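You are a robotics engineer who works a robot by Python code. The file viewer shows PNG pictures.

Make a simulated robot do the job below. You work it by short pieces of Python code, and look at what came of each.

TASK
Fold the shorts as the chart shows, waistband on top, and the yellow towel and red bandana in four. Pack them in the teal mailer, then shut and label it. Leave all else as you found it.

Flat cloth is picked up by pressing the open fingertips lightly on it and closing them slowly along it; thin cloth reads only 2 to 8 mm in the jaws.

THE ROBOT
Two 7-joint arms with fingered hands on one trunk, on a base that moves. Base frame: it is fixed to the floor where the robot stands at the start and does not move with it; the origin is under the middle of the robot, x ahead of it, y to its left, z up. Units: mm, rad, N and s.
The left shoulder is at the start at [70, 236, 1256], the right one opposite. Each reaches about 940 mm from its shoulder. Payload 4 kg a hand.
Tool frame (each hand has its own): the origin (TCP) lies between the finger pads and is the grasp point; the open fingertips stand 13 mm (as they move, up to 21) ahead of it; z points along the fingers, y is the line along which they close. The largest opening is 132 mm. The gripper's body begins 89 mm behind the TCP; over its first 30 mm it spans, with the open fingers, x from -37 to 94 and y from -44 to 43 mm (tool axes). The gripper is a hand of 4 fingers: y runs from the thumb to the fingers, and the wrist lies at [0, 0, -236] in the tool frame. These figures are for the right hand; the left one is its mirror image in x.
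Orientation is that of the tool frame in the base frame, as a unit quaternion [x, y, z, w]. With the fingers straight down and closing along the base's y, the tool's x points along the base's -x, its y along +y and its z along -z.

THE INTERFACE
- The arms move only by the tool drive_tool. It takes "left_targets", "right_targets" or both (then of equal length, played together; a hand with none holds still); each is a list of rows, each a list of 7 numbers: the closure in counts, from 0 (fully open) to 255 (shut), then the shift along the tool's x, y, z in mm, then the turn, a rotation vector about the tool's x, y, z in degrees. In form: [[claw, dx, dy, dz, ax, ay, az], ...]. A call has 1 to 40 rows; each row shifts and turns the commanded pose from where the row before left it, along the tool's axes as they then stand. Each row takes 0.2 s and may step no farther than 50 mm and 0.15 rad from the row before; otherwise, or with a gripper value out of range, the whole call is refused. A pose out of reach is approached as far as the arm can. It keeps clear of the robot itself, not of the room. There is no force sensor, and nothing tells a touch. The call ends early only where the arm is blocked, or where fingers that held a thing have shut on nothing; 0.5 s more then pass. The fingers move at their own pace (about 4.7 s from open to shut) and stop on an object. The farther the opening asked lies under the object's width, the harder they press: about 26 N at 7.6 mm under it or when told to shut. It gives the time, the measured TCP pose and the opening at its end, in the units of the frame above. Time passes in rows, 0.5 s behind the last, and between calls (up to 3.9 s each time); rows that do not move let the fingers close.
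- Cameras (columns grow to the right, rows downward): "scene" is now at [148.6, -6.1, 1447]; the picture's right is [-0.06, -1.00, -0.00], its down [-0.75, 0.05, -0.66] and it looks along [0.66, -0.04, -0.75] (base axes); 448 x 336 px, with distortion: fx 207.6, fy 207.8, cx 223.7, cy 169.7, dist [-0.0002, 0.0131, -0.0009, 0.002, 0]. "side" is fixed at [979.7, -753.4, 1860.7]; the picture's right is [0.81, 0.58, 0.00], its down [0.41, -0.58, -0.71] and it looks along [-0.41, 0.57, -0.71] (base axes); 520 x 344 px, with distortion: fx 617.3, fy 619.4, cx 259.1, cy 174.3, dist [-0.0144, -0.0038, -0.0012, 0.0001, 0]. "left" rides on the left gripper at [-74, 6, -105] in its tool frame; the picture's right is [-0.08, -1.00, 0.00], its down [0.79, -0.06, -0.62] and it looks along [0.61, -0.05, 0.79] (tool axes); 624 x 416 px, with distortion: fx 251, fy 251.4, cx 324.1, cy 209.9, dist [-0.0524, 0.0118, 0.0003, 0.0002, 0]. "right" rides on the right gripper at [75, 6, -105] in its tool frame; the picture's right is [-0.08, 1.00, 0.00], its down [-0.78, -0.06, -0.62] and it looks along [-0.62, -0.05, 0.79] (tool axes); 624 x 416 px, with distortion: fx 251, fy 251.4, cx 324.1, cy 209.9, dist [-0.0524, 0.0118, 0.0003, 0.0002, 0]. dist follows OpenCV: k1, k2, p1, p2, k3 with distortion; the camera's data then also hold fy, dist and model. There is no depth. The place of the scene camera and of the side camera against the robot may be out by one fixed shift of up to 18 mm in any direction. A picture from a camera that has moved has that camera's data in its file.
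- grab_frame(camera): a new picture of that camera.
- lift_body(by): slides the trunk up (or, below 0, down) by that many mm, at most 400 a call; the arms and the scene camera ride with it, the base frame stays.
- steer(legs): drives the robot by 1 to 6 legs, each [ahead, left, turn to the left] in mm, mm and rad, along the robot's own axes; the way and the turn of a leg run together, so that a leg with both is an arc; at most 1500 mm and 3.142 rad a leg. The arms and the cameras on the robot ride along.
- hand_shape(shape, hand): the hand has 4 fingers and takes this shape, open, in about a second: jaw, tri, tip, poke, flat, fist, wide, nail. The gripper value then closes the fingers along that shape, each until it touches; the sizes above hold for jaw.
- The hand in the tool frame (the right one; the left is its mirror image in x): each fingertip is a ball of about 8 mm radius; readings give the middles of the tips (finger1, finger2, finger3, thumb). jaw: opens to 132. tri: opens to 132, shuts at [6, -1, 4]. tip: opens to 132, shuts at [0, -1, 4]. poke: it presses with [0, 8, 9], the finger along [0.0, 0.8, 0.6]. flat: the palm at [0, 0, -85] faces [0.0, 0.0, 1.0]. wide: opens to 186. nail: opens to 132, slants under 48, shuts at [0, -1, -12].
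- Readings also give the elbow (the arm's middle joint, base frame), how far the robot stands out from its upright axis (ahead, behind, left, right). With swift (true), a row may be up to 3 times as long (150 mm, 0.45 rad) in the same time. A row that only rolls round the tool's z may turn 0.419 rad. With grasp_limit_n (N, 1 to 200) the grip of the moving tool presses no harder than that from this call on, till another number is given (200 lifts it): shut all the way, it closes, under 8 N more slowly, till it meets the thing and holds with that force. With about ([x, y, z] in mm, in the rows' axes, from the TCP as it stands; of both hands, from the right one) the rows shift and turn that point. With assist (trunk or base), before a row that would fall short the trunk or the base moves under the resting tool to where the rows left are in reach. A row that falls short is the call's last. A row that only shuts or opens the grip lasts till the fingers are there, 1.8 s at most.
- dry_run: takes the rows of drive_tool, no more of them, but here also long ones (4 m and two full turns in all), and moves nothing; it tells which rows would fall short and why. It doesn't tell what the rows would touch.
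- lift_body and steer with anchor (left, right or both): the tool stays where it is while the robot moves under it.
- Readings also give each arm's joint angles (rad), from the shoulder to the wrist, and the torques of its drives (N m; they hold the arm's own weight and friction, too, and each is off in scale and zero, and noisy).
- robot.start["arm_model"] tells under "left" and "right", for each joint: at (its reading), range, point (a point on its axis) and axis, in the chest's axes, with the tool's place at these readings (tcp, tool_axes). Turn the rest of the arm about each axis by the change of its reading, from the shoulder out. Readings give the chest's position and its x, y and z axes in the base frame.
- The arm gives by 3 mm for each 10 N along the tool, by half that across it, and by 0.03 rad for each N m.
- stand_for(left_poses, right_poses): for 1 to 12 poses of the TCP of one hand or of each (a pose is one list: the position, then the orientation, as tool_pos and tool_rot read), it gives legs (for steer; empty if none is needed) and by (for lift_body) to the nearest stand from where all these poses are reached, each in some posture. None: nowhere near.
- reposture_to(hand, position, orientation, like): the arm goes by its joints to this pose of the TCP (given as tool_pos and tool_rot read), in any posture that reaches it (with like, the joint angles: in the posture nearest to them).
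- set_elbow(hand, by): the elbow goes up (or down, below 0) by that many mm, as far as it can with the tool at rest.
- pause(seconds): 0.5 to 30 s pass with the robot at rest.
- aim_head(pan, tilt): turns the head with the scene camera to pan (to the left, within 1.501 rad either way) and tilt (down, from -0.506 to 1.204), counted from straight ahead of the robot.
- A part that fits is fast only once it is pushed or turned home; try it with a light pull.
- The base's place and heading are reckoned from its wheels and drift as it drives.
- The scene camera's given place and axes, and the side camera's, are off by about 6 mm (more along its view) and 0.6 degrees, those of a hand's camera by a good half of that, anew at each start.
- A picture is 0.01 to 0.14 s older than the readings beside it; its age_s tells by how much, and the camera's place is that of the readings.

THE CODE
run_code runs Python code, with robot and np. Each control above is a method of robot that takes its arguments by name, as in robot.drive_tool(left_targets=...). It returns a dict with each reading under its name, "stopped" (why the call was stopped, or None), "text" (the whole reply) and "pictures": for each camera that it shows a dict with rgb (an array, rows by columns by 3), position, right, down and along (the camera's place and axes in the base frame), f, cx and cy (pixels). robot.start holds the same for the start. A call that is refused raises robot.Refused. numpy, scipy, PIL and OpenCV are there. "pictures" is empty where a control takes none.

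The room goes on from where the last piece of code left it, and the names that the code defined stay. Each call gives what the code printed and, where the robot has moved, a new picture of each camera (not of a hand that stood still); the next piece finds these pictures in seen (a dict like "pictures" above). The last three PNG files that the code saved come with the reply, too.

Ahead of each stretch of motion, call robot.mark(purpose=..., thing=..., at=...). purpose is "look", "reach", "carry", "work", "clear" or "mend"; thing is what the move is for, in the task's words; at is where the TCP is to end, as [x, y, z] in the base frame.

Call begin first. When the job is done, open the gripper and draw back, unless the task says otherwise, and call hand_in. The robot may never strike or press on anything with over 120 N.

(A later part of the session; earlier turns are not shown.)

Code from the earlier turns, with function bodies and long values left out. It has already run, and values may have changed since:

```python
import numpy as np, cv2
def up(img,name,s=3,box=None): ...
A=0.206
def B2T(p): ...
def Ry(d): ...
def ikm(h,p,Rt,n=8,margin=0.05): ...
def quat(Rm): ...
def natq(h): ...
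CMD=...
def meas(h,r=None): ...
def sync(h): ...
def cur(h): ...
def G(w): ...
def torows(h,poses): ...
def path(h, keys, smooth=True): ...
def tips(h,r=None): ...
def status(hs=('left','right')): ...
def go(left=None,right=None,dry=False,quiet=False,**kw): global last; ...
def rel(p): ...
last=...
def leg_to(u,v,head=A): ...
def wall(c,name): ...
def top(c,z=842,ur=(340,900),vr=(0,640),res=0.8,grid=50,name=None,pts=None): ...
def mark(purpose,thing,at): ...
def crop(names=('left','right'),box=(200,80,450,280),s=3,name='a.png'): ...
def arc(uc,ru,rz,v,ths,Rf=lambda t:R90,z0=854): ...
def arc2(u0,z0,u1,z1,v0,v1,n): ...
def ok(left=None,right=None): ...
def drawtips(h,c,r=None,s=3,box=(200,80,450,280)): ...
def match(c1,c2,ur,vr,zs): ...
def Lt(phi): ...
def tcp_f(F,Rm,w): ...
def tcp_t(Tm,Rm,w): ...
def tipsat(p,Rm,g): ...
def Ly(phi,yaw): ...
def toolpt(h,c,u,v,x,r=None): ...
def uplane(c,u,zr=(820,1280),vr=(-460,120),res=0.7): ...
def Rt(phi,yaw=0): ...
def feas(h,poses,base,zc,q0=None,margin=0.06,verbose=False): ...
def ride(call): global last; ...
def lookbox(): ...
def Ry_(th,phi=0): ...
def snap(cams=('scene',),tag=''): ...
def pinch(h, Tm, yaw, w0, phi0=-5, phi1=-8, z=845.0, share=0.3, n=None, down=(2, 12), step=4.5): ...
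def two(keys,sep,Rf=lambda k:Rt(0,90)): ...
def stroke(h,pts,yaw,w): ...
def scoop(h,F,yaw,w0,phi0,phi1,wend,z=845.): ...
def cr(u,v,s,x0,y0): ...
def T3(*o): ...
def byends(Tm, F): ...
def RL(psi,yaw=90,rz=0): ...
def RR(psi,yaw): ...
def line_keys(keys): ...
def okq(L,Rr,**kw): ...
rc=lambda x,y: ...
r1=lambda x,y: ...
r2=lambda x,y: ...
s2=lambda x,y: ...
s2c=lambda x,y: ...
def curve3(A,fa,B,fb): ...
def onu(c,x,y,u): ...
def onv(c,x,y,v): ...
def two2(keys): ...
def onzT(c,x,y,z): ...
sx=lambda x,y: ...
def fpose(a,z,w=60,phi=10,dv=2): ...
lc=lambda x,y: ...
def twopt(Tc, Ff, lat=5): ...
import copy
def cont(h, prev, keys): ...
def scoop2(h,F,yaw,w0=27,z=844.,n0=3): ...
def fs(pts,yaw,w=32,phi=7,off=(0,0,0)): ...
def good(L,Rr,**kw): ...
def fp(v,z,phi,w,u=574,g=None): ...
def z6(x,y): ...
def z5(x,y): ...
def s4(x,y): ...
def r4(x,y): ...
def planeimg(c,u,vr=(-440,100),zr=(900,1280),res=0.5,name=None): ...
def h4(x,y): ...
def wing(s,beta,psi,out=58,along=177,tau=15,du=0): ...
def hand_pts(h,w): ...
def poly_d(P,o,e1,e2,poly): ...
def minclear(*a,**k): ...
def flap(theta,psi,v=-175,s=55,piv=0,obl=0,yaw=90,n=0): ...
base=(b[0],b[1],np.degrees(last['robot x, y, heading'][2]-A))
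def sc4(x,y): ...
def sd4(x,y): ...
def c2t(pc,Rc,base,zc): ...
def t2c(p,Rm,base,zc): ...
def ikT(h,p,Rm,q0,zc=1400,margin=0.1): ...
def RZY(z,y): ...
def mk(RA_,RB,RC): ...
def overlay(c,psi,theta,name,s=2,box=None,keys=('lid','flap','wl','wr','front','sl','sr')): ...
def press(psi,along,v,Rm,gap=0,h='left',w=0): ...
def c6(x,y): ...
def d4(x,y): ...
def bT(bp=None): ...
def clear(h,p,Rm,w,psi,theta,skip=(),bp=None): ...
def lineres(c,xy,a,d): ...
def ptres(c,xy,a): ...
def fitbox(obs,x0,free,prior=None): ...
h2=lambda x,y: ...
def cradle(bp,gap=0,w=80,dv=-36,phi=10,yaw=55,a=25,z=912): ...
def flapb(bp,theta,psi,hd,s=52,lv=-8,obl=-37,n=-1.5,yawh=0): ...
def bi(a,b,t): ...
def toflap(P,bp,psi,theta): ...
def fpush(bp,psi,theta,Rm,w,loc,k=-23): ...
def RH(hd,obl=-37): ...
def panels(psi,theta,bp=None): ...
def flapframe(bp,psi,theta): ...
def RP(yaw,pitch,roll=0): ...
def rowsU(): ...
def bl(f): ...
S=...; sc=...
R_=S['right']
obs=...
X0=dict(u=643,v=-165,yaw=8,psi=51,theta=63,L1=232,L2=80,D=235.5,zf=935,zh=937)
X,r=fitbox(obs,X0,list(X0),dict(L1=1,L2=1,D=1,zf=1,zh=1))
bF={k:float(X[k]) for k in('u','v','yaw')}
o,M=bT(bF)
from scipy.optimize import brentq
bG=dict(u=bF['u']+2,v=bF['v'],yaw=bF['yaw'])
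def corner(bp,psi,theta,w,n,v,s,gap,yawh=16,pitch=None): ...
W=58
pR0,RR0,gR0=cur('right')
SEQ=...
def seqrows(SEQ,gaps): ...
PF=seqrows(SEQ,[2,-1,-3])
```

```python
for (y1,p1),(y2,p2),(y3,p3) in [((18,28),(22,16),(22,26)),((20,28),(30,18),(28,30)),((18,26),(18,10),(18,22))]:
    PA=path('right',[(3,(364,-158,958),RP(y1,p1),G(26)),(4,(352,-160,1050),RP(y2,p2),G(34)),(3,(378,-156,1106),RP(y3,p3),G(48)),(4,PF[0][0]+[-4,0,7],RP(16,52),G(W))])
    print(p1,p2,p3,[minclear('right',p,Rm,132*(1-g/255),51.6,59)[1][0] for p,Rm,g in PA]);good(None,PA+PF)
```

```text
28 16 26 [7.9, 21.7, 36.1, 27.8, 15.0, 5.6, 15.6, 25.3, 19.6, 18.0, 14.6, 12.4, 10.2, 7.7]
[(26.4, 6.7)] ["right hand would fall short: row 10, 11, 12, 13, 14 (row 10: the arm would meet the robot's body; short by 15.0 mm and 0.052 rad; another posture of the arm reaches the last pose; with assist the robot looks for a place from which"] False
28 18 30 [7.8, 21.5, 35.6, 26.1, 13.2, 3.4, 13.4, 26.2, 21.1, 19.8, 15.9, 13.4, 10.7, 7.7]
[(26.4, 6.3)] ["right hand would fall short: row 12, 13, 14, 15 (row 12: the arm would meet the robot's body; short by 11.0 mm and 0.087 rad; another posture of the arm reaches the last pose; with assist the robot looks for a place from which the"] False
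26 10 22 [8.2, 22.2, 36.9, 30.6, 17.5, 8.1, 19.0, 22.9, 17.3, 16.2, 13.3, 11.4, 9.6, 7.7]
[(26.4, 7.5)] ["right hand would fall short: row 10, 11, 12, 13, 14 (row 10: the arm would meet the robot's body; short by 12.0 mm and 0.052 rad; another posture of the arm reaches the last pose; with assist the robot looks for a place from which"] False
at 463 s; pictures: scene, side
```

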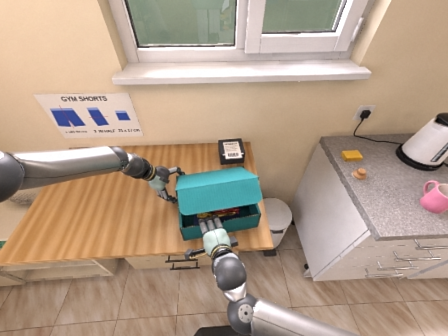

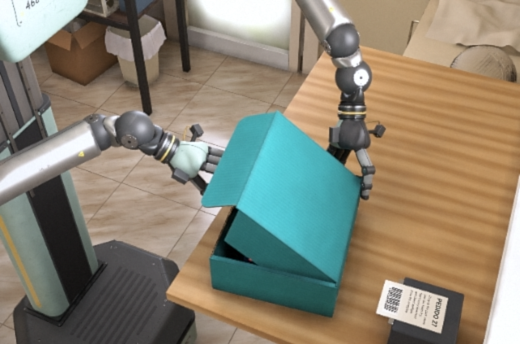

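```python
mark('mend','mailer front flap',PF[0][0])
PA=path('right',[(2,pR0+[-6,0,22],RR0,gR0)])
if good(None,PA): go(right=PA,quiet=True)
keepL=copy.deepcopy(CMD['left']);lp=meas('left')[0]
ride(lambda: robot.steer(legs=[[-55,0,0]],anchor='left'))
status();print('left moved',meas('left')[0]-lp)
b=B2T([*last['robot x, y, heading'][:2],0]);base=(b[0],b[1],np.degrees(last['robot x, y, heading'][2]-A))
S=snap(['scene','side','left','right'])
sc=dict(S['scene'],cx=S['scene']['cx']-2.2,cy=S['scene']['cy']-0.8);BP=bF
overlay(S['right'],51.6,59,'a.png',2,keys=('flap','front'));overlay(sc,51.6,59,'b.png',6,(140,120,300,250),keys=('flap','front','back'))
```

```text
[(11.4, 0.0)] ['every row is in reach'] True
base [-138.34 -177.05    0.  ] 0.208 chest 1400.3
t 466.0 stopped None base [-99.2, -201.6, 0.208] chest z 1400.3
left p [597.14 -26.81 897.  ] err [0. 0. 0.] rot err deg [0. 0. 0.] w 88.9 g 85.0
   tips [[-23.4, 52.3, 6.3], [0.5, 52.1, 6.4], [22.8, 52.7, 6.1], [-0.6, -54.1, 3.4]] q [1.337, 0.302, -2.201, 0.67, -0.328, 0.635, -1.347] elbow [ 258.3   140.03 1303.9 ]
right p [ 326.56 -152.73  955.  ] err [0. 0. 0.] rot err deg [0. 0. 0.] w 26.1 g 205.0
   tips [[23.5, 20.7, 6.1], [-0.7, 21.2, 5.2], [-22.8, 20.8, 6.4], [-0.1, -21.8, 3.1]] q [0.054, 0.318, -1.201, 1.991, 0.969, -0.805, -0.026] elbow [ -35.38 -491.97 1062.  ]
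left moved [-2.93 -0.82  0.3 ]
at 466 s; pictures: scene, right, side, a.png, b.png
```

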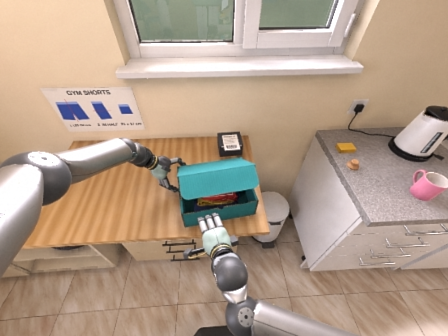

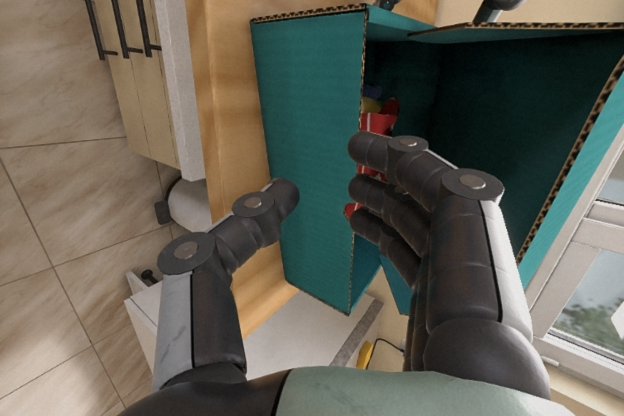

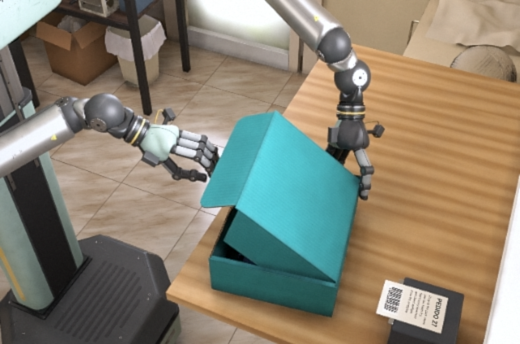

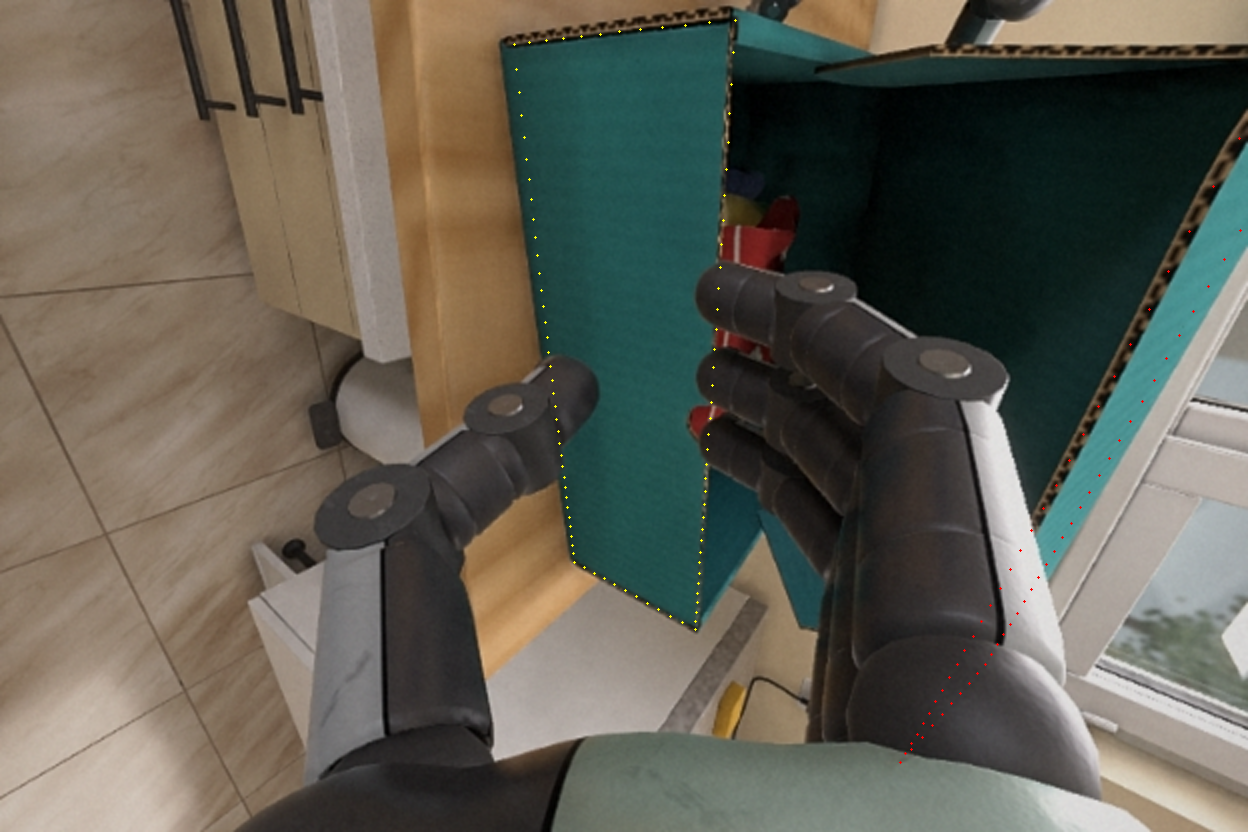

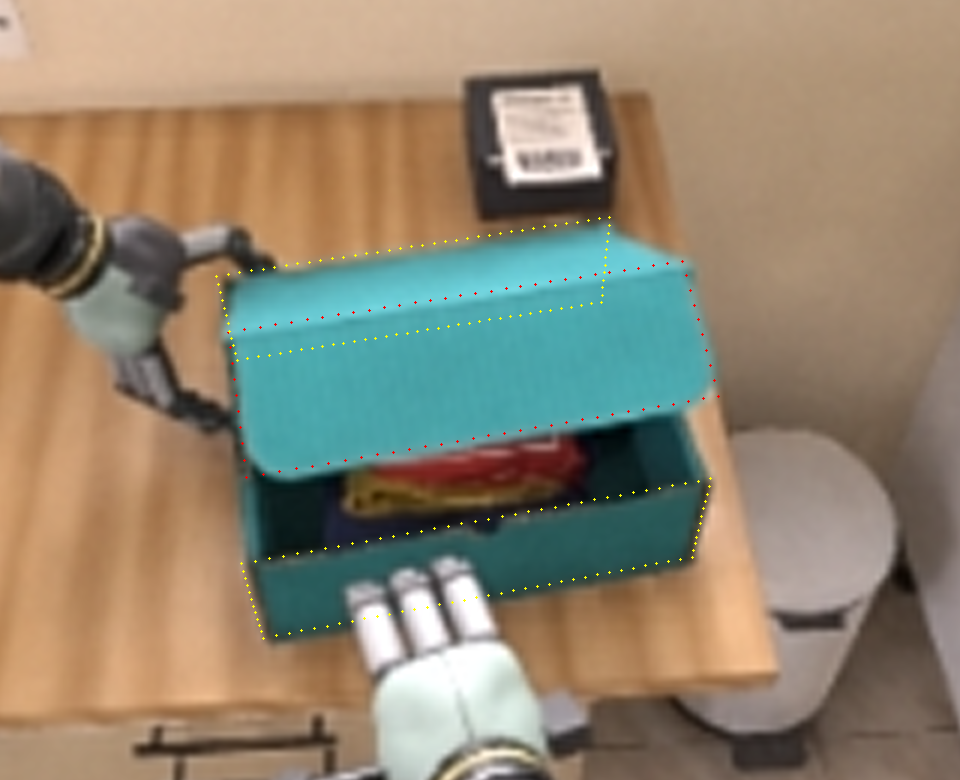

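```python
bG=dict(u=bF['u'],v=bF['v']-1,yaw=bF['yaw']);BP=dict(bG,u=bG['u']-2)
PF=seqrows(SEQ,[2,-1,-3])
PA=path('right',[(4,(342,-155,1045),RP(16,34),G(38)),(3,(372,-154,1108),RP(16,44),G(52)),(3,PF[0][0]+[-5,0,9],RP(16,53),G(W))])
print([minclear('right',p,Rm,132*(1-g/255),51.6,59)[1][0] for p,Rm,g in PA])
mark('work','mailer front flap',PF[-1][0])
if good(None,PA+PF):
    go(right=PA+PF);status(('left',))
    S=snap(['scene','side','right'])
    sc=dict(S['scene'],cx=S['scene']['cx']-2.2,cy=S['scene']['cy']-0.8);BP=bG
    overlay(S['right'],64,107,'a.png',2,keys=('flap','front'));overlay(sc,64,107,'b.png',6,(140,120,300,250),keys=('flap','front','back'))
    up(S['side']['rgb'],'c.png',4,(170,80,410,330))
```

```text
[43.6, 27.5, 16.2, 11.4, 29.0, 34.2, 32.0, 23.7, 17.3, 10.6]
[(27.5, 3.7)] ["right hand would fall short: row 6, 7, 8, 9, 10 (row 6: the arm would meet the robot's body; short by 19.0 mm and 0.035 rad; another posture of the arm reaches the last pose; with assist the robot looks for a place from which the "] False
at 466 s; pictures: scene, side
```

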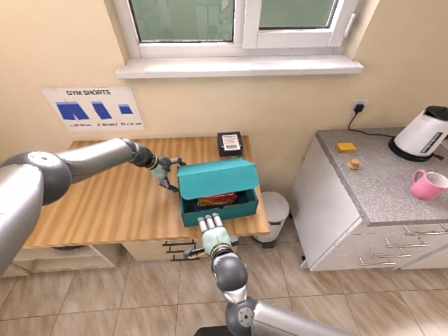

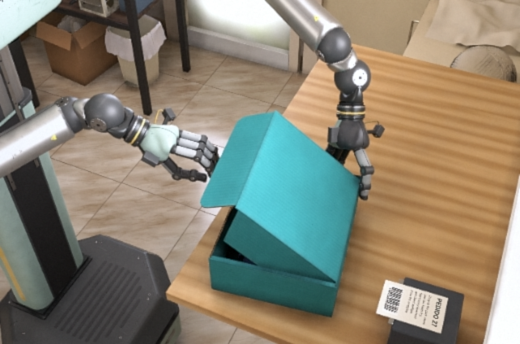

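```python
feas('right',PA+PF,base,1400,verbose=True)
for y2,y3,y4,p2,p3,p4 in [(26,28,24,30,38,50),(30,36,30,30,38,50),(24,24,22,24,30,44)]:
    PA=path('right',[(4,(345,-160,1045),RP(y2,p2),G(38)),(3,(376,-160,1106),RP(y3,p3),G(52)),(3,PF[0][0]+[-5,0,9],RP(y4,p4),G(W))])
    print([minclear('right',p,Rm,132*(1-g/255),51.6,59)[1][0] for p,Rm,g in PA]);good(None,PA)
```

```text
[ 328.11 -153.69  978.13] [ 0.07  0.3  -1.19  2.04  1.01 -0.86 -0.09] 0.0 [ -30.22 -487.34 1061.97]
   [ 331.61 -154.41 1000.83] [ 0.09  0.28 -1.18  2.08  1.07 -0.91 -0.19] 0.0 [ -24.44 -479.67 1061.04]
   [ 336.45 -154.85 1023.12] [ 0.11  0.25 -1.17  2.12  1.15 -0.95 -0.29] 0.0 [ -16.97 -468.78 1060.09]
   [ 342. -155. 1045.] [ 0.13  0.2  -1.16  2.15  1.24 -1.   -0.42] 0.0 [  -8.27 -454.11 1059.37]
   [ 349.41 -154.85 1070.97] [ 0.08 -0.01 -1.01  2.18  1.41 -1.05 -0.84] 0.0 [ -22.78 -382.99 1055.82]
   [ 359.69 -154.48 1096.49] [-0.06 -0.34 -0.77  2.19  1.41 -1.   -1.27] 6.9 [ -62.39 -275.21 1079.72]
   [ 372. -154. 1108.] [-0.01 -0.34 -0.74  2.16  1.41 -1.05 -1.27] 25.7 [ -45.5  -275.86 1080.17]
   [ 387.23 -153.33 1107.97] [ 0.05 -0.34 -0.7   2.11  1.41 -1.1  -1.25] 35.6 [ -25.4  -276.72 1081.83]
   [ 406.25 -152.37 1107.75] [ 0.13 -0.34 -0.66  2.03  1.41 -1.17 -1.24] 43.8 [  -0.07 -277.69 1085.81]
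   [ 428.19 -151.21 1107.16] [ 0.22 -0.34 -0.61  1.93  1.41 -1.24 -1.21] 49.9 [  29.59 -278.72 1093.23]
   [ 433.19 -151.21 1098.16] [ 0.24 -0.34 -0.6   1.89  1.41 -1.26 -1.21] 47.3 [  35.86 -279.01 1095.16]
   [ 435.06 -150.93 1091.09] [ 0.25 -0.34 -0.59  1.87  1.41 -1.26 -1.2 ] 42.6 [  37.41 -279.06 1095.67]
   [ 436.94 -150.64 1085.23] [ 0.25 -0.34 -0.59  1.85  1.41 -1.26 -1.19] 38.6 [  39.14 -279.11 1096.25]
   [ 439.09 -150.26 1075.1 ] [ 0.27 -0.34 -0.59  1.82  1.41 -1.27 -1.19] 35.9 [  42.56 -279.26 1097.4 ]
   [ 441.19 -149.89 1063.73] [ 0.61  0.06 -1.05  1.76  1.38 -1.71 -0.55] 0.0 [ 146.72 -404.97 1125.45]
   [ 444.53 -149.28 1052.74] [ 0.59  0.02 -1.    1.71  1.37 -1.71 -0.59] 0.0 [ 141.77 -393.53 1122.19]
   [ 447.48 -148.69 1040.7 ] [ 0.59 -0.01 -0.96  1.65  1.35 -1.73 -0.62] 0.0 [ 140.67 -382.56 1122.31]
   [ 450.07 -148.18 1030.06] [ 0.59 -0.04 -0.93  1.59  1.33 -1.74 -0.64] 0.0 [ 140.01 -372.57 1123.06]
   [ 452.52 -147.65 1019.74] [ 0.6  -0.07 -0.9   1.52  1.31 -1.77 -0.65] 0.0 [ 143.69 -362.85 1127.43]
   [ 453.38 -147.45 1011.14] [ 0.6  -0.09 -0.87  1.47  1.29 -1.77 -0.66] 0.0 [ 143.02 -355.58 1128.32]
[42.8, 25.7, 13.3, 9.0, 28.2, 26.9, 24.0, 17.8, 13.5, 8.5]
[(26.7, 4.2)] ['every row is in reach'] True
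[42.4, 25.1, 12.3, 8.2, 27.8, 26.2, 23.3, 17.3, 13.1, 8.2]
[(26.7, 4.5)] ['every row is in reach'] True
[43.9, 27.5, 14.8, 12.2, 31.4, 23.0, 19.7, 14.0, 9.9, 5.0]
[(26.7, 4.7)] ['every row is in reach'] True
at 466 s; pictures: scene, side
```

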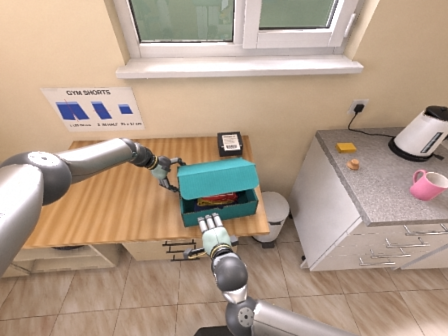

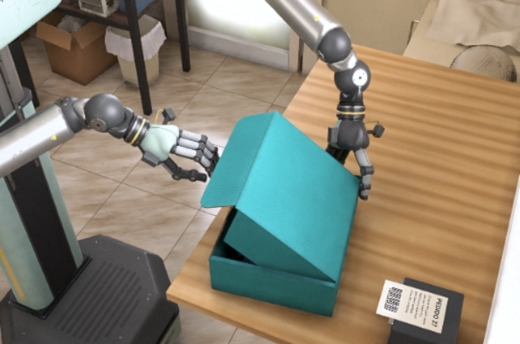

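```python
YH=25
def seqrows(SEQ,gaps):
    out=[];gi=iter(gaps)
    for ps_,th,n,s,pt in SEQ:
        p,Rm,pt,gp,a=corner(bG,ps_,th,W,n,40,s,0 if pt else next(gi),pitch=pt,yawh=YH);out.append((p,Rm,G(W)))
        print(ps_,th,p.round(0),round(pt),round(gp),round(a),{k:v for k,v in clear('right',p,Rm,W,ps_,th,bp=bG,skip=[('flap',['ttip']),('lid',['ftip'])]).items() if v[0]<10})
    return out
SEQ=[(51.6,59,12,53,53),(51.8,63,9,52.5,54),(52,68,8,52,54),(53,75,7.5,51,55),(54.5,82,7,50,56),(56,89,6.5,49,58),(58,95,6,48,61),(60,100,5.5,47,None),(62,104,5,46,None),(64,107,5,45,None)]
PF=seqrows(SEQ,[2,-1,-3])
PA=path('right',[(4,(343,-160,1045),RP(27,30),G(38)),(3,(376,-158,1108),RP(29,39),G(52)),(3,PF[0][0]+[-5,0,9],RP(26,51),G(W))])
print([minclear('right',p,Rm,132*(1-g/255),51.6,59)[1][0] for p,Rm,g in PA])
mark('work','mailer front flap',PF[-1][0])
if good(None,PA+PF):
    go(right=PA+PF);status(('left',))
    S=snap(['scene','side','right'])
    sc=dict(S['scene'],cx=S['scene']['cx']-2.2,cy=S['scene']['cy']-0.8);BP=bG
    overlay(S['right'],64,107,'a.png',2,keys=('flap','front'));overlay(sc,64,107,'b.png',6,(140,120,300,250),keys=('flap','front','back'))
    up(S['side']['rgb'],'c.png',4,(170,80,410,330))
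```

```text
51.6 59 [ 431. -147. 1099.] 53 17 -19 {'flap': (5.4, 't')}
51.8 63 [ 433. -147. 1091.] 54 13 -12 {'flap': (3.0, 't')}
52 68 [ 435. -146. 1085.] 54 10 -7 {'flap': (2.6, 't')}
53 75 [ 437. -146. 1075.] 55 8 2 {'flap': (2.9, 't')}
54.5 82 [ 440. -146. 1064.] 56 5 12 {'flap': (3.1, 't')}
56 89 [ 443. -145. 1053.] 58 3 22 {'lid': (9.9, 'f'), 'flap': (3.2, 't')}
58 95 [ 446. -144. 1041.] 61 1 34 {'lid': (7.9, 'f'), 'flap': (3.2, 't')}
60 100 [ 447. -144. 1032.] 60 2 39 {'lid': (8.9, 'f'), 'flap': (2.8, 't')}
62 104 [ 450. -143. 1022.] 64 -1 49 {'lid': (6.1, 'f'), 'flap': (2.3, 't')}
64 107 [ 451. -143. 1013.] 66 -3 55 {'lid': (4.2, 'f'), 'flap': (2.1, 't')}
[43.6, 27.0, 14.7, 10.3, 29.4, 28.4, 25.7, 19.3, 14.9, 9.9]
[(28.0, 4.3)] ['every row is in reach'] True
t 470.8 stopped None base [-99.2, -201.6, 0.208] chest z 1400.5
right p [ 449.01 -142.66 1013.  ] err [-1.74  0.15  0.19] rot err deg [-0.11  0.6   0.1 ] w 59.2 g 143.0
   tips [[22.8, 36.5, 5.5], [-0.4, 37.2, 5.8], [-23.4, 35.9, 5.0], [0.6, -40.5, 2.4]] q [0.34, -0.145, -0.492, 1.703, 0.066, -1.667, 0.021] elbow [  74.89 -345.63 1087.9 ]
t 470.8 stopped None base [-99.2, -201.6, 0.208] chest z 1400.5
left p [598.25 -25.92 897.  ] err [1.11 0.89 0.  ] rot err deg [0.07 0.17 0.06] w 88.9 g 85.0
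   tips [[-23.4, 52.3, 6.3], [0.5, 52.1, 6.4], [22.8, 52.7, 6.1], [-0.6, -54.1, 3.4]] q [1.337, 0.3, -2.201, 0.665, -0.33, 0.639, -1.344] elbow [ 257.9   139.09 1304.  ]
at 471 s; pictures: scene, right, side, a.png, b.png, c.png
```

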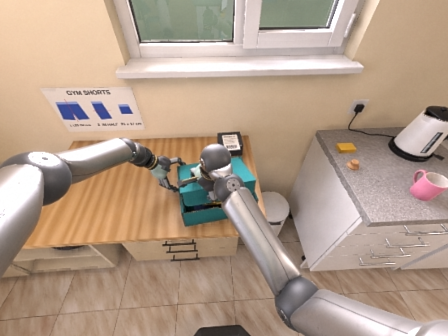

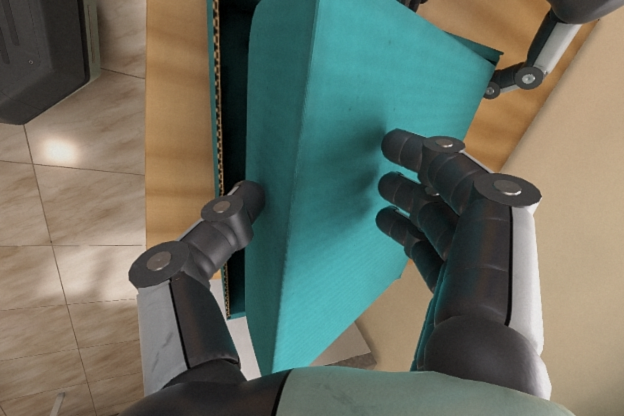

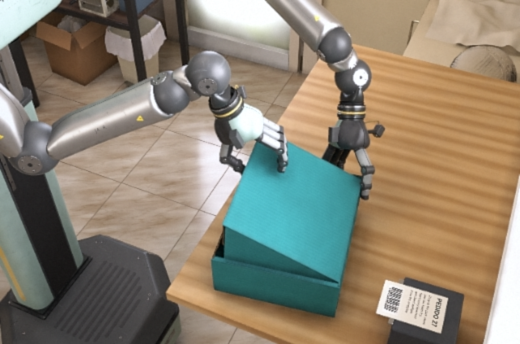

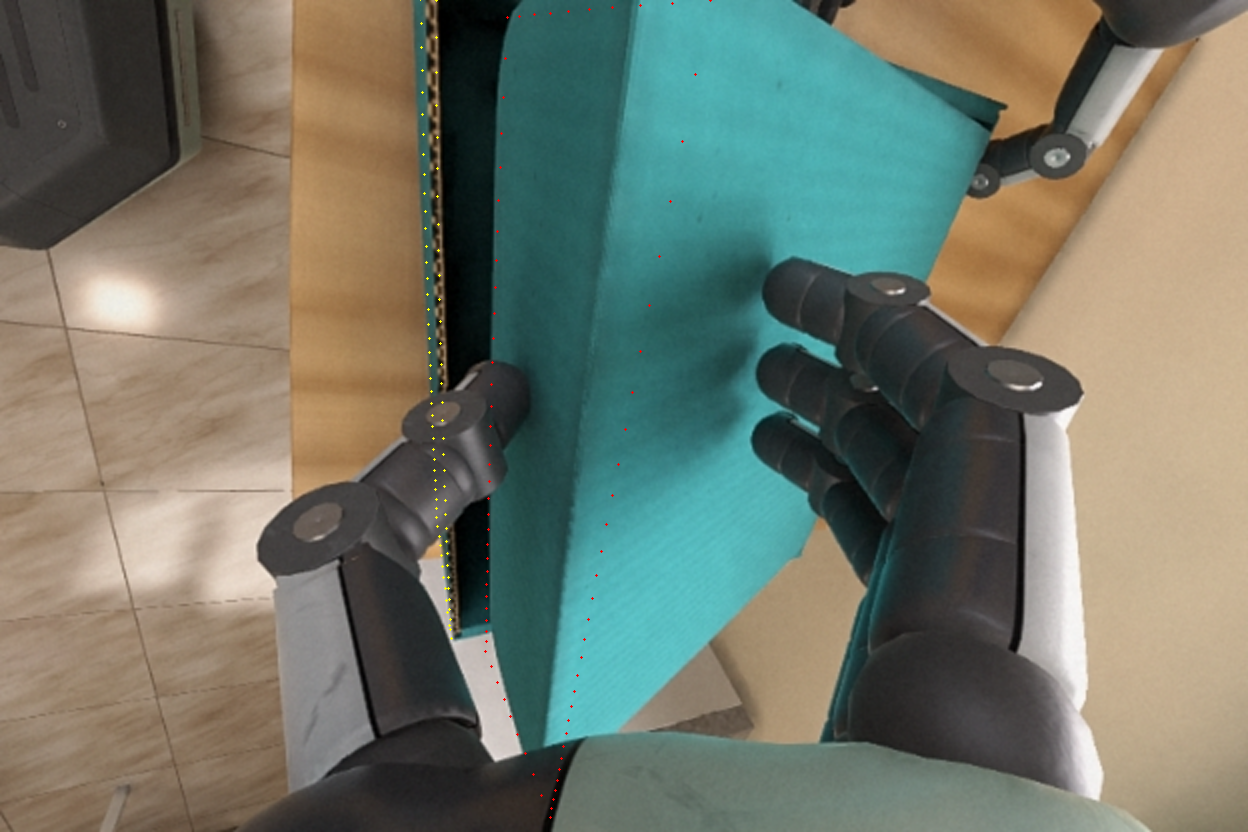

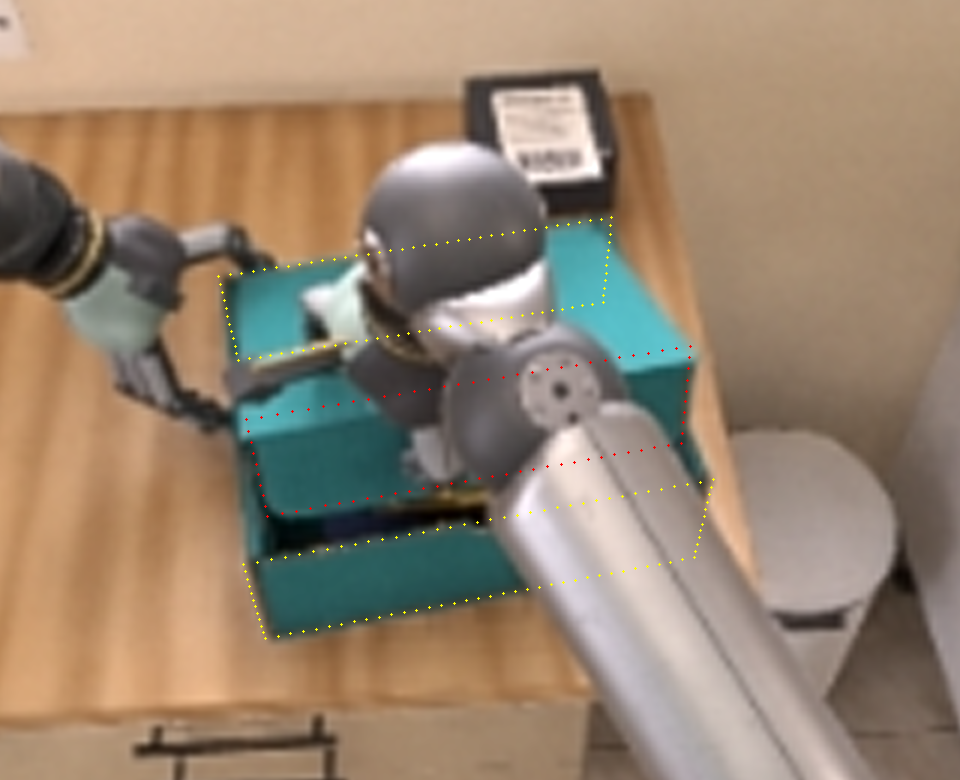

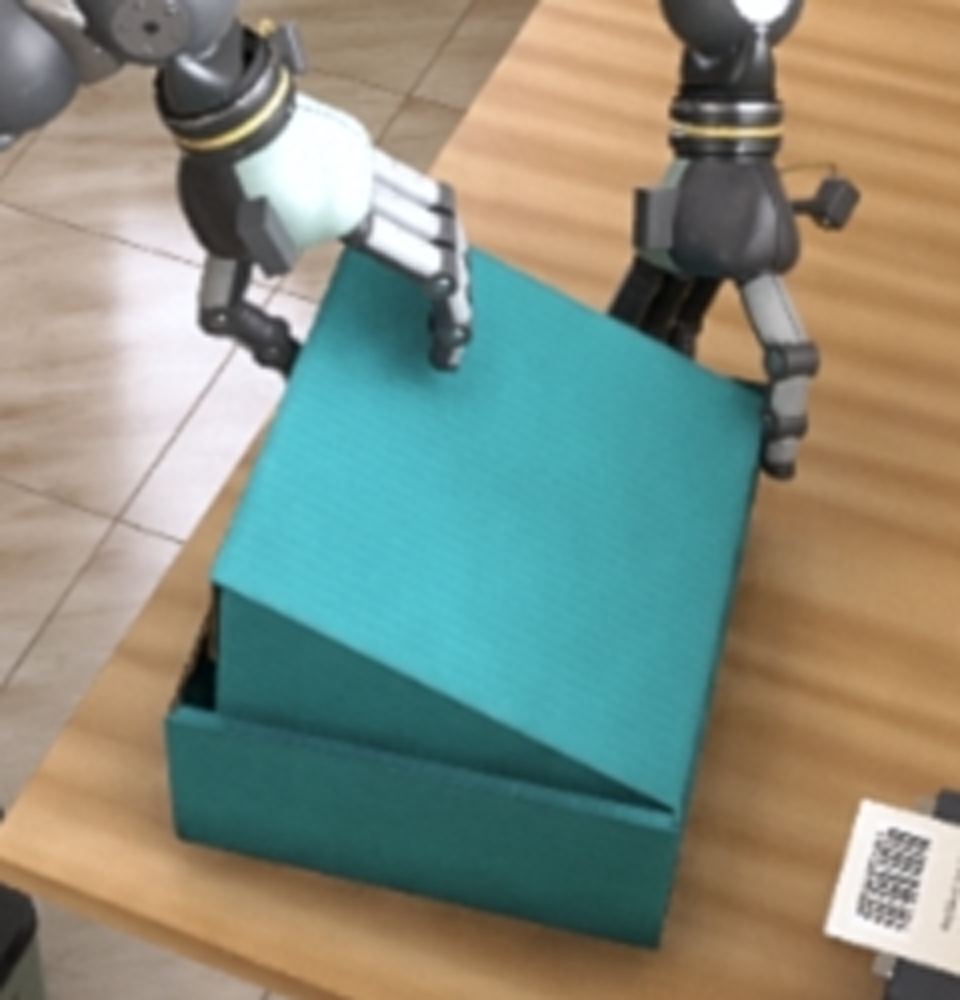

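```python
R_=S['right']
def c6(x,y): return (140+(x+.5)/6-.5,120+(y+.5)/6-.5)
obs=[(R_,'edge',h2(497,90),1),(R_,'edge',h2(491,630),1),(R_,'crease',h2(636,5),.6),(R_,'crease',h2(548,735),.6),(R_,'front',h2(431,0),1),(R_,'front',h2(455,638),1,-145.5),(R_,'fbot',h2(414,0),.7),(R_,'hinge',h2(1005,107),1,145.5),
     (sc,'crease',c6(238,440),.5,132.5),(sc,'crease',c6(697,360),.5,-132.5),(sc,'edge',c6(295,518),.5),(sc,'front',c6(280,561),.5),(sc,'front',c6(712,480),.5,-145.5),(sc,'hinge',c6(222,281),.5,145.5),(sc,'hinge',c6(612,220),.5,-145.5),(sc,'fbot',c6(270,638),.5,145.5)]
X0=dict(u=644,v=-163,yaw=8.6,psi=66,theta=105,L1=232,L2=80,D=235,zf=935,zh=937)
X,r=fitbox(obs,X0,list(X0),dict(L1=1,L2=1,D=1,zf=1,zh=1));print({k:float(v) for k,v in X.items()},r)
bH={k:float(X[k]) for k in('u','v','yaw')}
print(toflap(tips('right'),bH,X['psi'],X['theta']),toflap(tips('right'),bH,X['psi'],0))
print('tip radius',np.sqrt(X['L1']**2+X['L2']**2+2*X['L1']*X['L2']*np.cos(np.radians(X['theta']))))
o,M=bT(bH);print((tips('right')-o)@M)
```

```text
{'u': 643.8, 'v': -161.8, 'yaw': 9.2, 'psi': 66.4, 'theta': 109.3, 'L1': 231.8, 'L2': 79.9, 'D': 234.6, 'zf': 934.6, 'zh': 936.9} [ 0.9 -0.8  0.5 -0.8  0.2 -0.3 -0.1  0.  -0.1 -0.6 -0.9 -1.2  0.1 -0.4  0.   0.1 -1.2  0.4 -0.3  0.3  0.5 -0.4  0.5  0.8  2.1  1.2  1.3  0.9  1.1 -1.3  1.
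 -0.5 -0.2 -0.1 -0.4 -0.4 -0.1]
[[-51.9  81.7   3.7]
 [-59.   59.6   3.3]
 [-63.8  37.1   2.7]
 [  9.1  40.7  35.7]] [[ 13.7  81.7 -50.3]
 [ 16.4  59.6 -56.8]
 [ 18.5  37.1 -61.1]
 [-36.7  40.7  -3.2]]
tip radius 218.797748732244
[[-161.08   81.73 1022.27]
 [-154.     59.63 1022.21]
 [-149.15   37.09 1022.38]
 [-224.34   40.71  994.95]]
at 471 s; pictures: none, as the robot has not moved
```

```python
BP=bH;pR0,RR0,gR0=cur('right')
print(toflap(pR0+RR0@np.array([0,-8.5-W/2,3.]),bH,66.4,109.3))
PR=[]
for ps_,th,n,s,gap in [(67.5,109,5.5,36,2),(69.5,108.5,5.5,36,0),(72,107.5,5.5,36,-1.5),(74.5,106,5.5,36,-2),(77,104,6,35.5,-2),(78.5,102.5,6.5,35,-2)]:
    p,Rm,pt,gp,a=corner(bH,ps_,th,W,n,40,s,gap,yawh=YH);PR.append((p,Rm,gR0))
    print(ps_,th,p.round(0),round(pt),round(a),{k:v for k,v in clear('right',p,Rm,W,ps_,th,bp=bH,skip=[('flap',['ttip']),('lid',['ftip'])]).items() if v[0]<10})
mark('work','mailer lid',PR[-1][0])
if good(None,PR):
    go(right=PR)
    S=snap(['scene','side','right'])
    up(S['right']['rgb'],'a.png',2);up(S['scene']['rgb'],'b.png',6,(140,120,300,250))
    up(S['side']['rgb'],'c.png',4,(170,80,410,330))
```

```text
[ 4.2 40.6 35.3]
67.5 109 [ 449. -144. 1007.] 68 58 {'lid': (9.3, 'f'), 'flap': (2.4, 't')}
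69.5 108.5 [ 447. -144.  999.] 68 60 {'lid': (7.3, 'f'), 'flap': (2.3, 't')}
72 107.5 [ 444. -144.  990.] 67 61 {'lid': (5.9, 'f'), 'flap': (2.3, 't')}
74.5 106 [ 441. -145.  981.] 66 60 {'lid': (5.4, 'f'), 'flap': (2.3, 't')}
77 104 [ 438. -146.  973.] 64 59 {'lid': (5.4, 'f'), 'flap': (2.9, 't'), 'front': (8.5, 'ttip')}
78.5 102.5 [ 436. -146.  968.] 63 58 {'lid': (5.4, 'f'), 'flap': (3.4, 't'), 'front': (2.9, 'ttip')}
[(9.7, 1.9)] ['every row is in reach'] True
t 472.4 stopped None base [-99.2, -201.6, 0.208] chest z 1400.6
right p [ 435.3  -145.72  969.7 ] err [-0.83  0.39  1.68] rot err deg [-0.14 -0.01 -0.28] w 56.9 g 143.0
   tips [[22.9, 39.7, 6.5], [-0.4, 37.2, 5.8], [-23.4, 35.9, 5.0], [0.1, -38.1, 4.8]] q [0.232, -0.075, -0.538, 1.731, 0.079, -1.496, 0.045] elbow [  40.59 -367.98 1071.1 ]
at 472 s; pictures: scene, right, side, a.png, b.png, c.png
```

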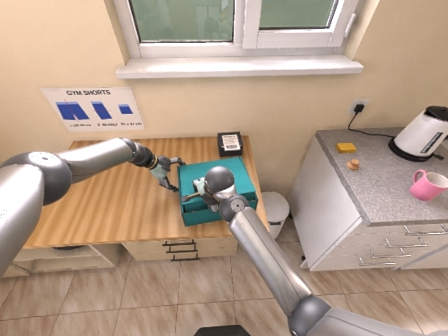

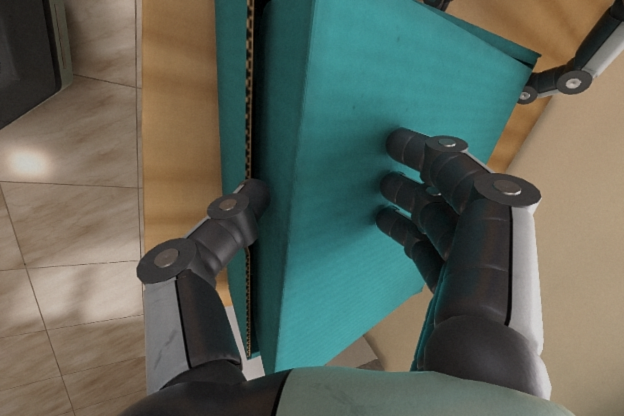

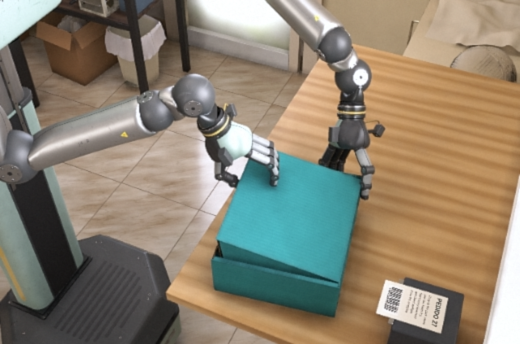

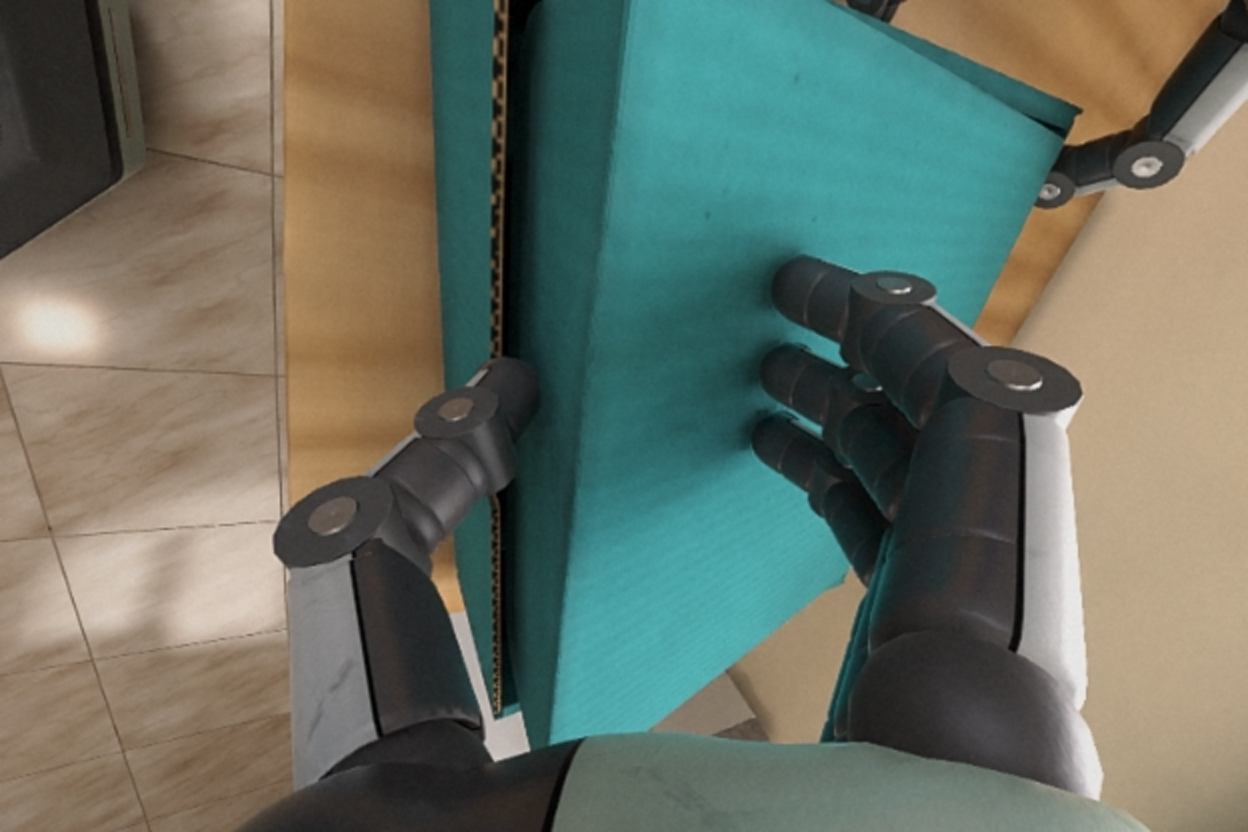

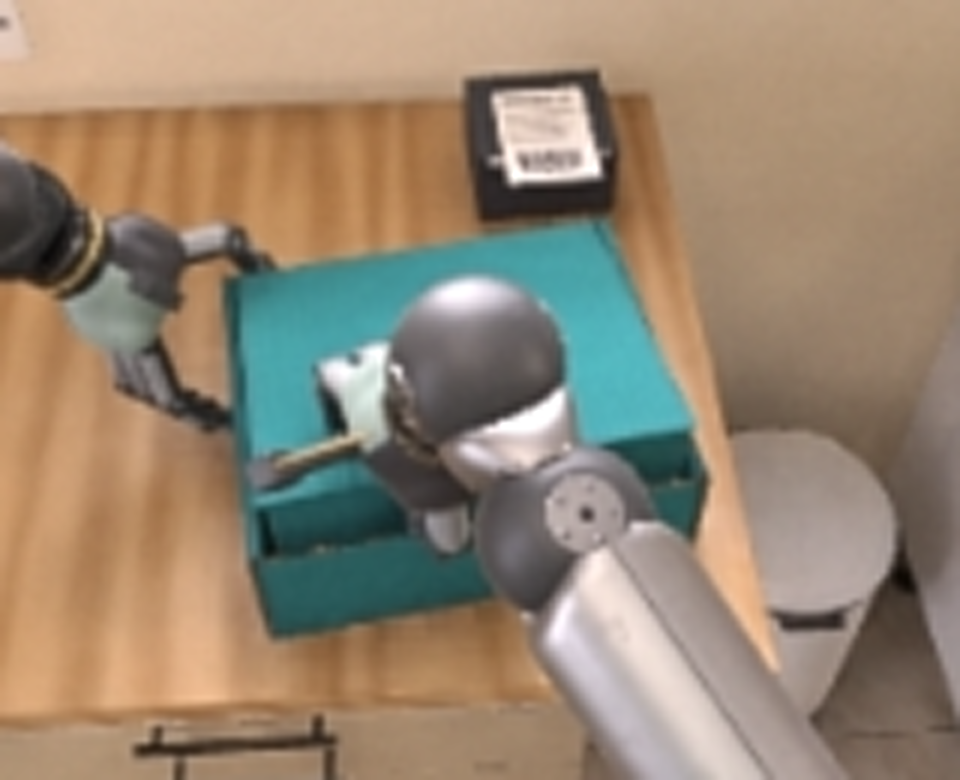

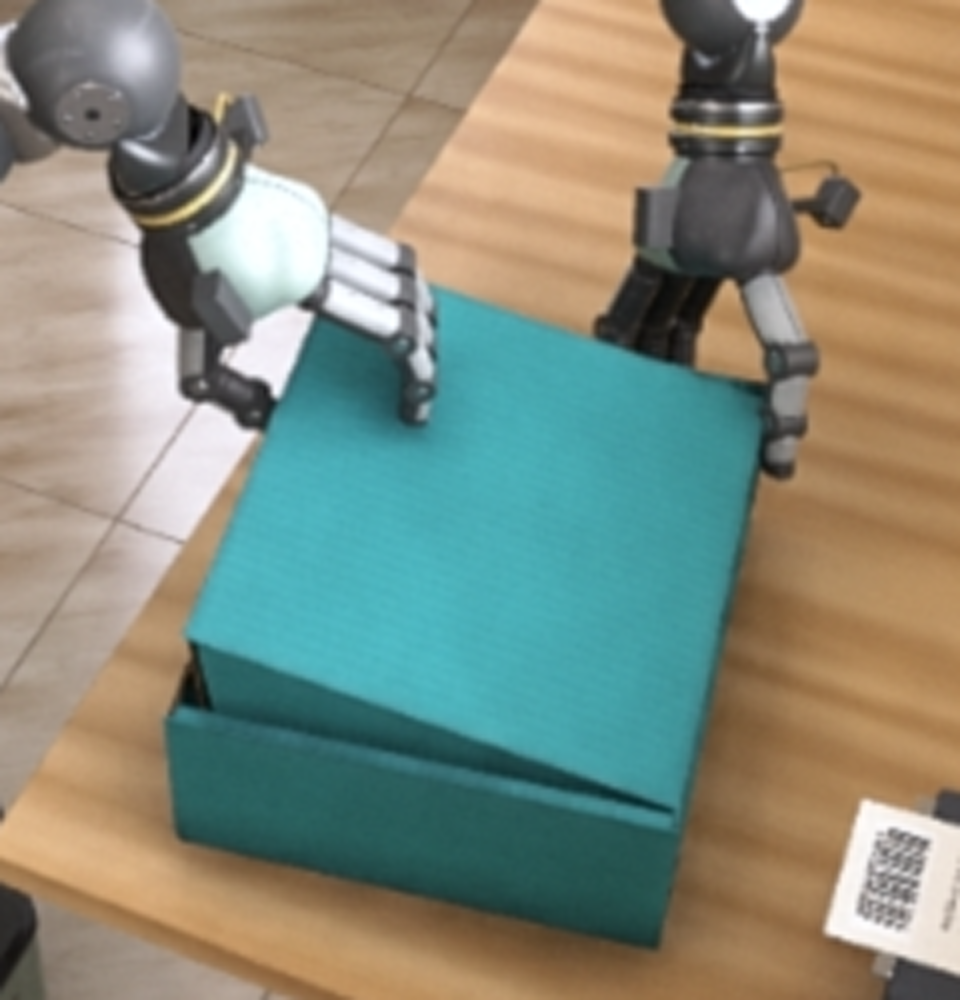

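```python
pR0,RR0,gR0=cur('right');f2=toflap(pR0+RR0@np.array([0,7.5+W/2,5]),bH,78.5,0);print(f2)
PR=[]
for ps_,w,pt,dn in [(78.7,63,65,0),(79,68,67.5,0),(80,73,70,-.5),(82,78,71,-1),(84.5,80,71,-1.5),(87,80,71,-2),(89,80,71,-2.5),(90.5,80,71,-3),(91,80,71,-3.5)]:
    H,F=flapframe(bH,ps_,0);Rm=RP(YH,pt);p=H+F@(f2+[dn,0,0])-Rm@np.array([0,7.5+w/2,5]);PR.append((p,Rm,G(w)))
    print(ps_,p.round(0),{k:v for k,v in clear('right',p,Rm,w,ps_,90+(90-ps_)*.9,bp=bH,skip=[('lid',['ftip'])]).items() if v[0]<14})
mark('work','mailer lid',PR[-1][0])
if good(None,PR):
    go(right=PR);print(tips('right'),last['right_joint torques'])
    S=snap(['scene','side','right'])
    up(S['right']['rgb'],'a.png',2);up(S['scene']['rgb'],'b.png',6,(140,120,300,250))
    up(S['side']['rgb'],'c.png',4,(170,80,410,330))
```

```text
[  8.7  58.2 -57.7]
78.7 [ 434. -147.  968.] {'lid': (5.3, 'f'), 'flap': (1.9, 'ttip'), 'front': (3.4, 'ttip')}
79 [ 431. -148.  968.] {'lid': (5.3, 'f'), 'flap': (7.7, 'ttip'), 'front': (6.7, 'ttip')}
80 [ 427. -150.  965.] {'lid': (4.8, 'f'), 'flap': (13.6, 'ttip'), 'front': (10.4, 'ttip')}
82 [ 424. -151.  958.] {'lid': (4.4, 'f'), 'front': (13.8, 'ttip')}
84.5 [ 422. -152.  950.] {'lid': (4.1, 'f')}
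87 [ 421. -152.  942.] {'lid': (3.8, 'f')}
89 [ 420. -152.  936.] {'lid': (3.4, 'f')}
90.5 [ 420. -152.  930.] {'lid': (2.9, 'f')}
91 [ 420. -152.  928.] {'lid': (2.3, 'f')}
[(8.6, 2.5)] ['every row is in reach'] True
t 474.7 stopped None base [-99.2, -201.6, 0.208] chest z 1400.6
right p [ 419.71 -151.86  929.6 ] err [-0.48  0.03  1.18] rot err deg [-0.15 -0.29 -0.24] w 81.2 g 100.0
   tips [[23.1, 49.4, 6.5], [0.3, 48.1, 5.4], [-22.8, 49.2, 4.6], [-0.2, -49.4, 2.9]] q [0.241, -0.093, -0.531, 1.632, 0.072, -1.55, 0.042] elbow [  42.73 -362.61 1073.1 ]
[[ 454.32 -110.41  939.61]
 [ 462.42 -131.77  940.32]
 [ 472.8  -152.42  941.54]
 [ 378.34 -171.26  910.61]] [12.06, -6.3, 0.99, 6.97, 0.12, 0.18, 0.01]
at 475 s; pictures: scene, right, side, a.png, b.png, c.png
```

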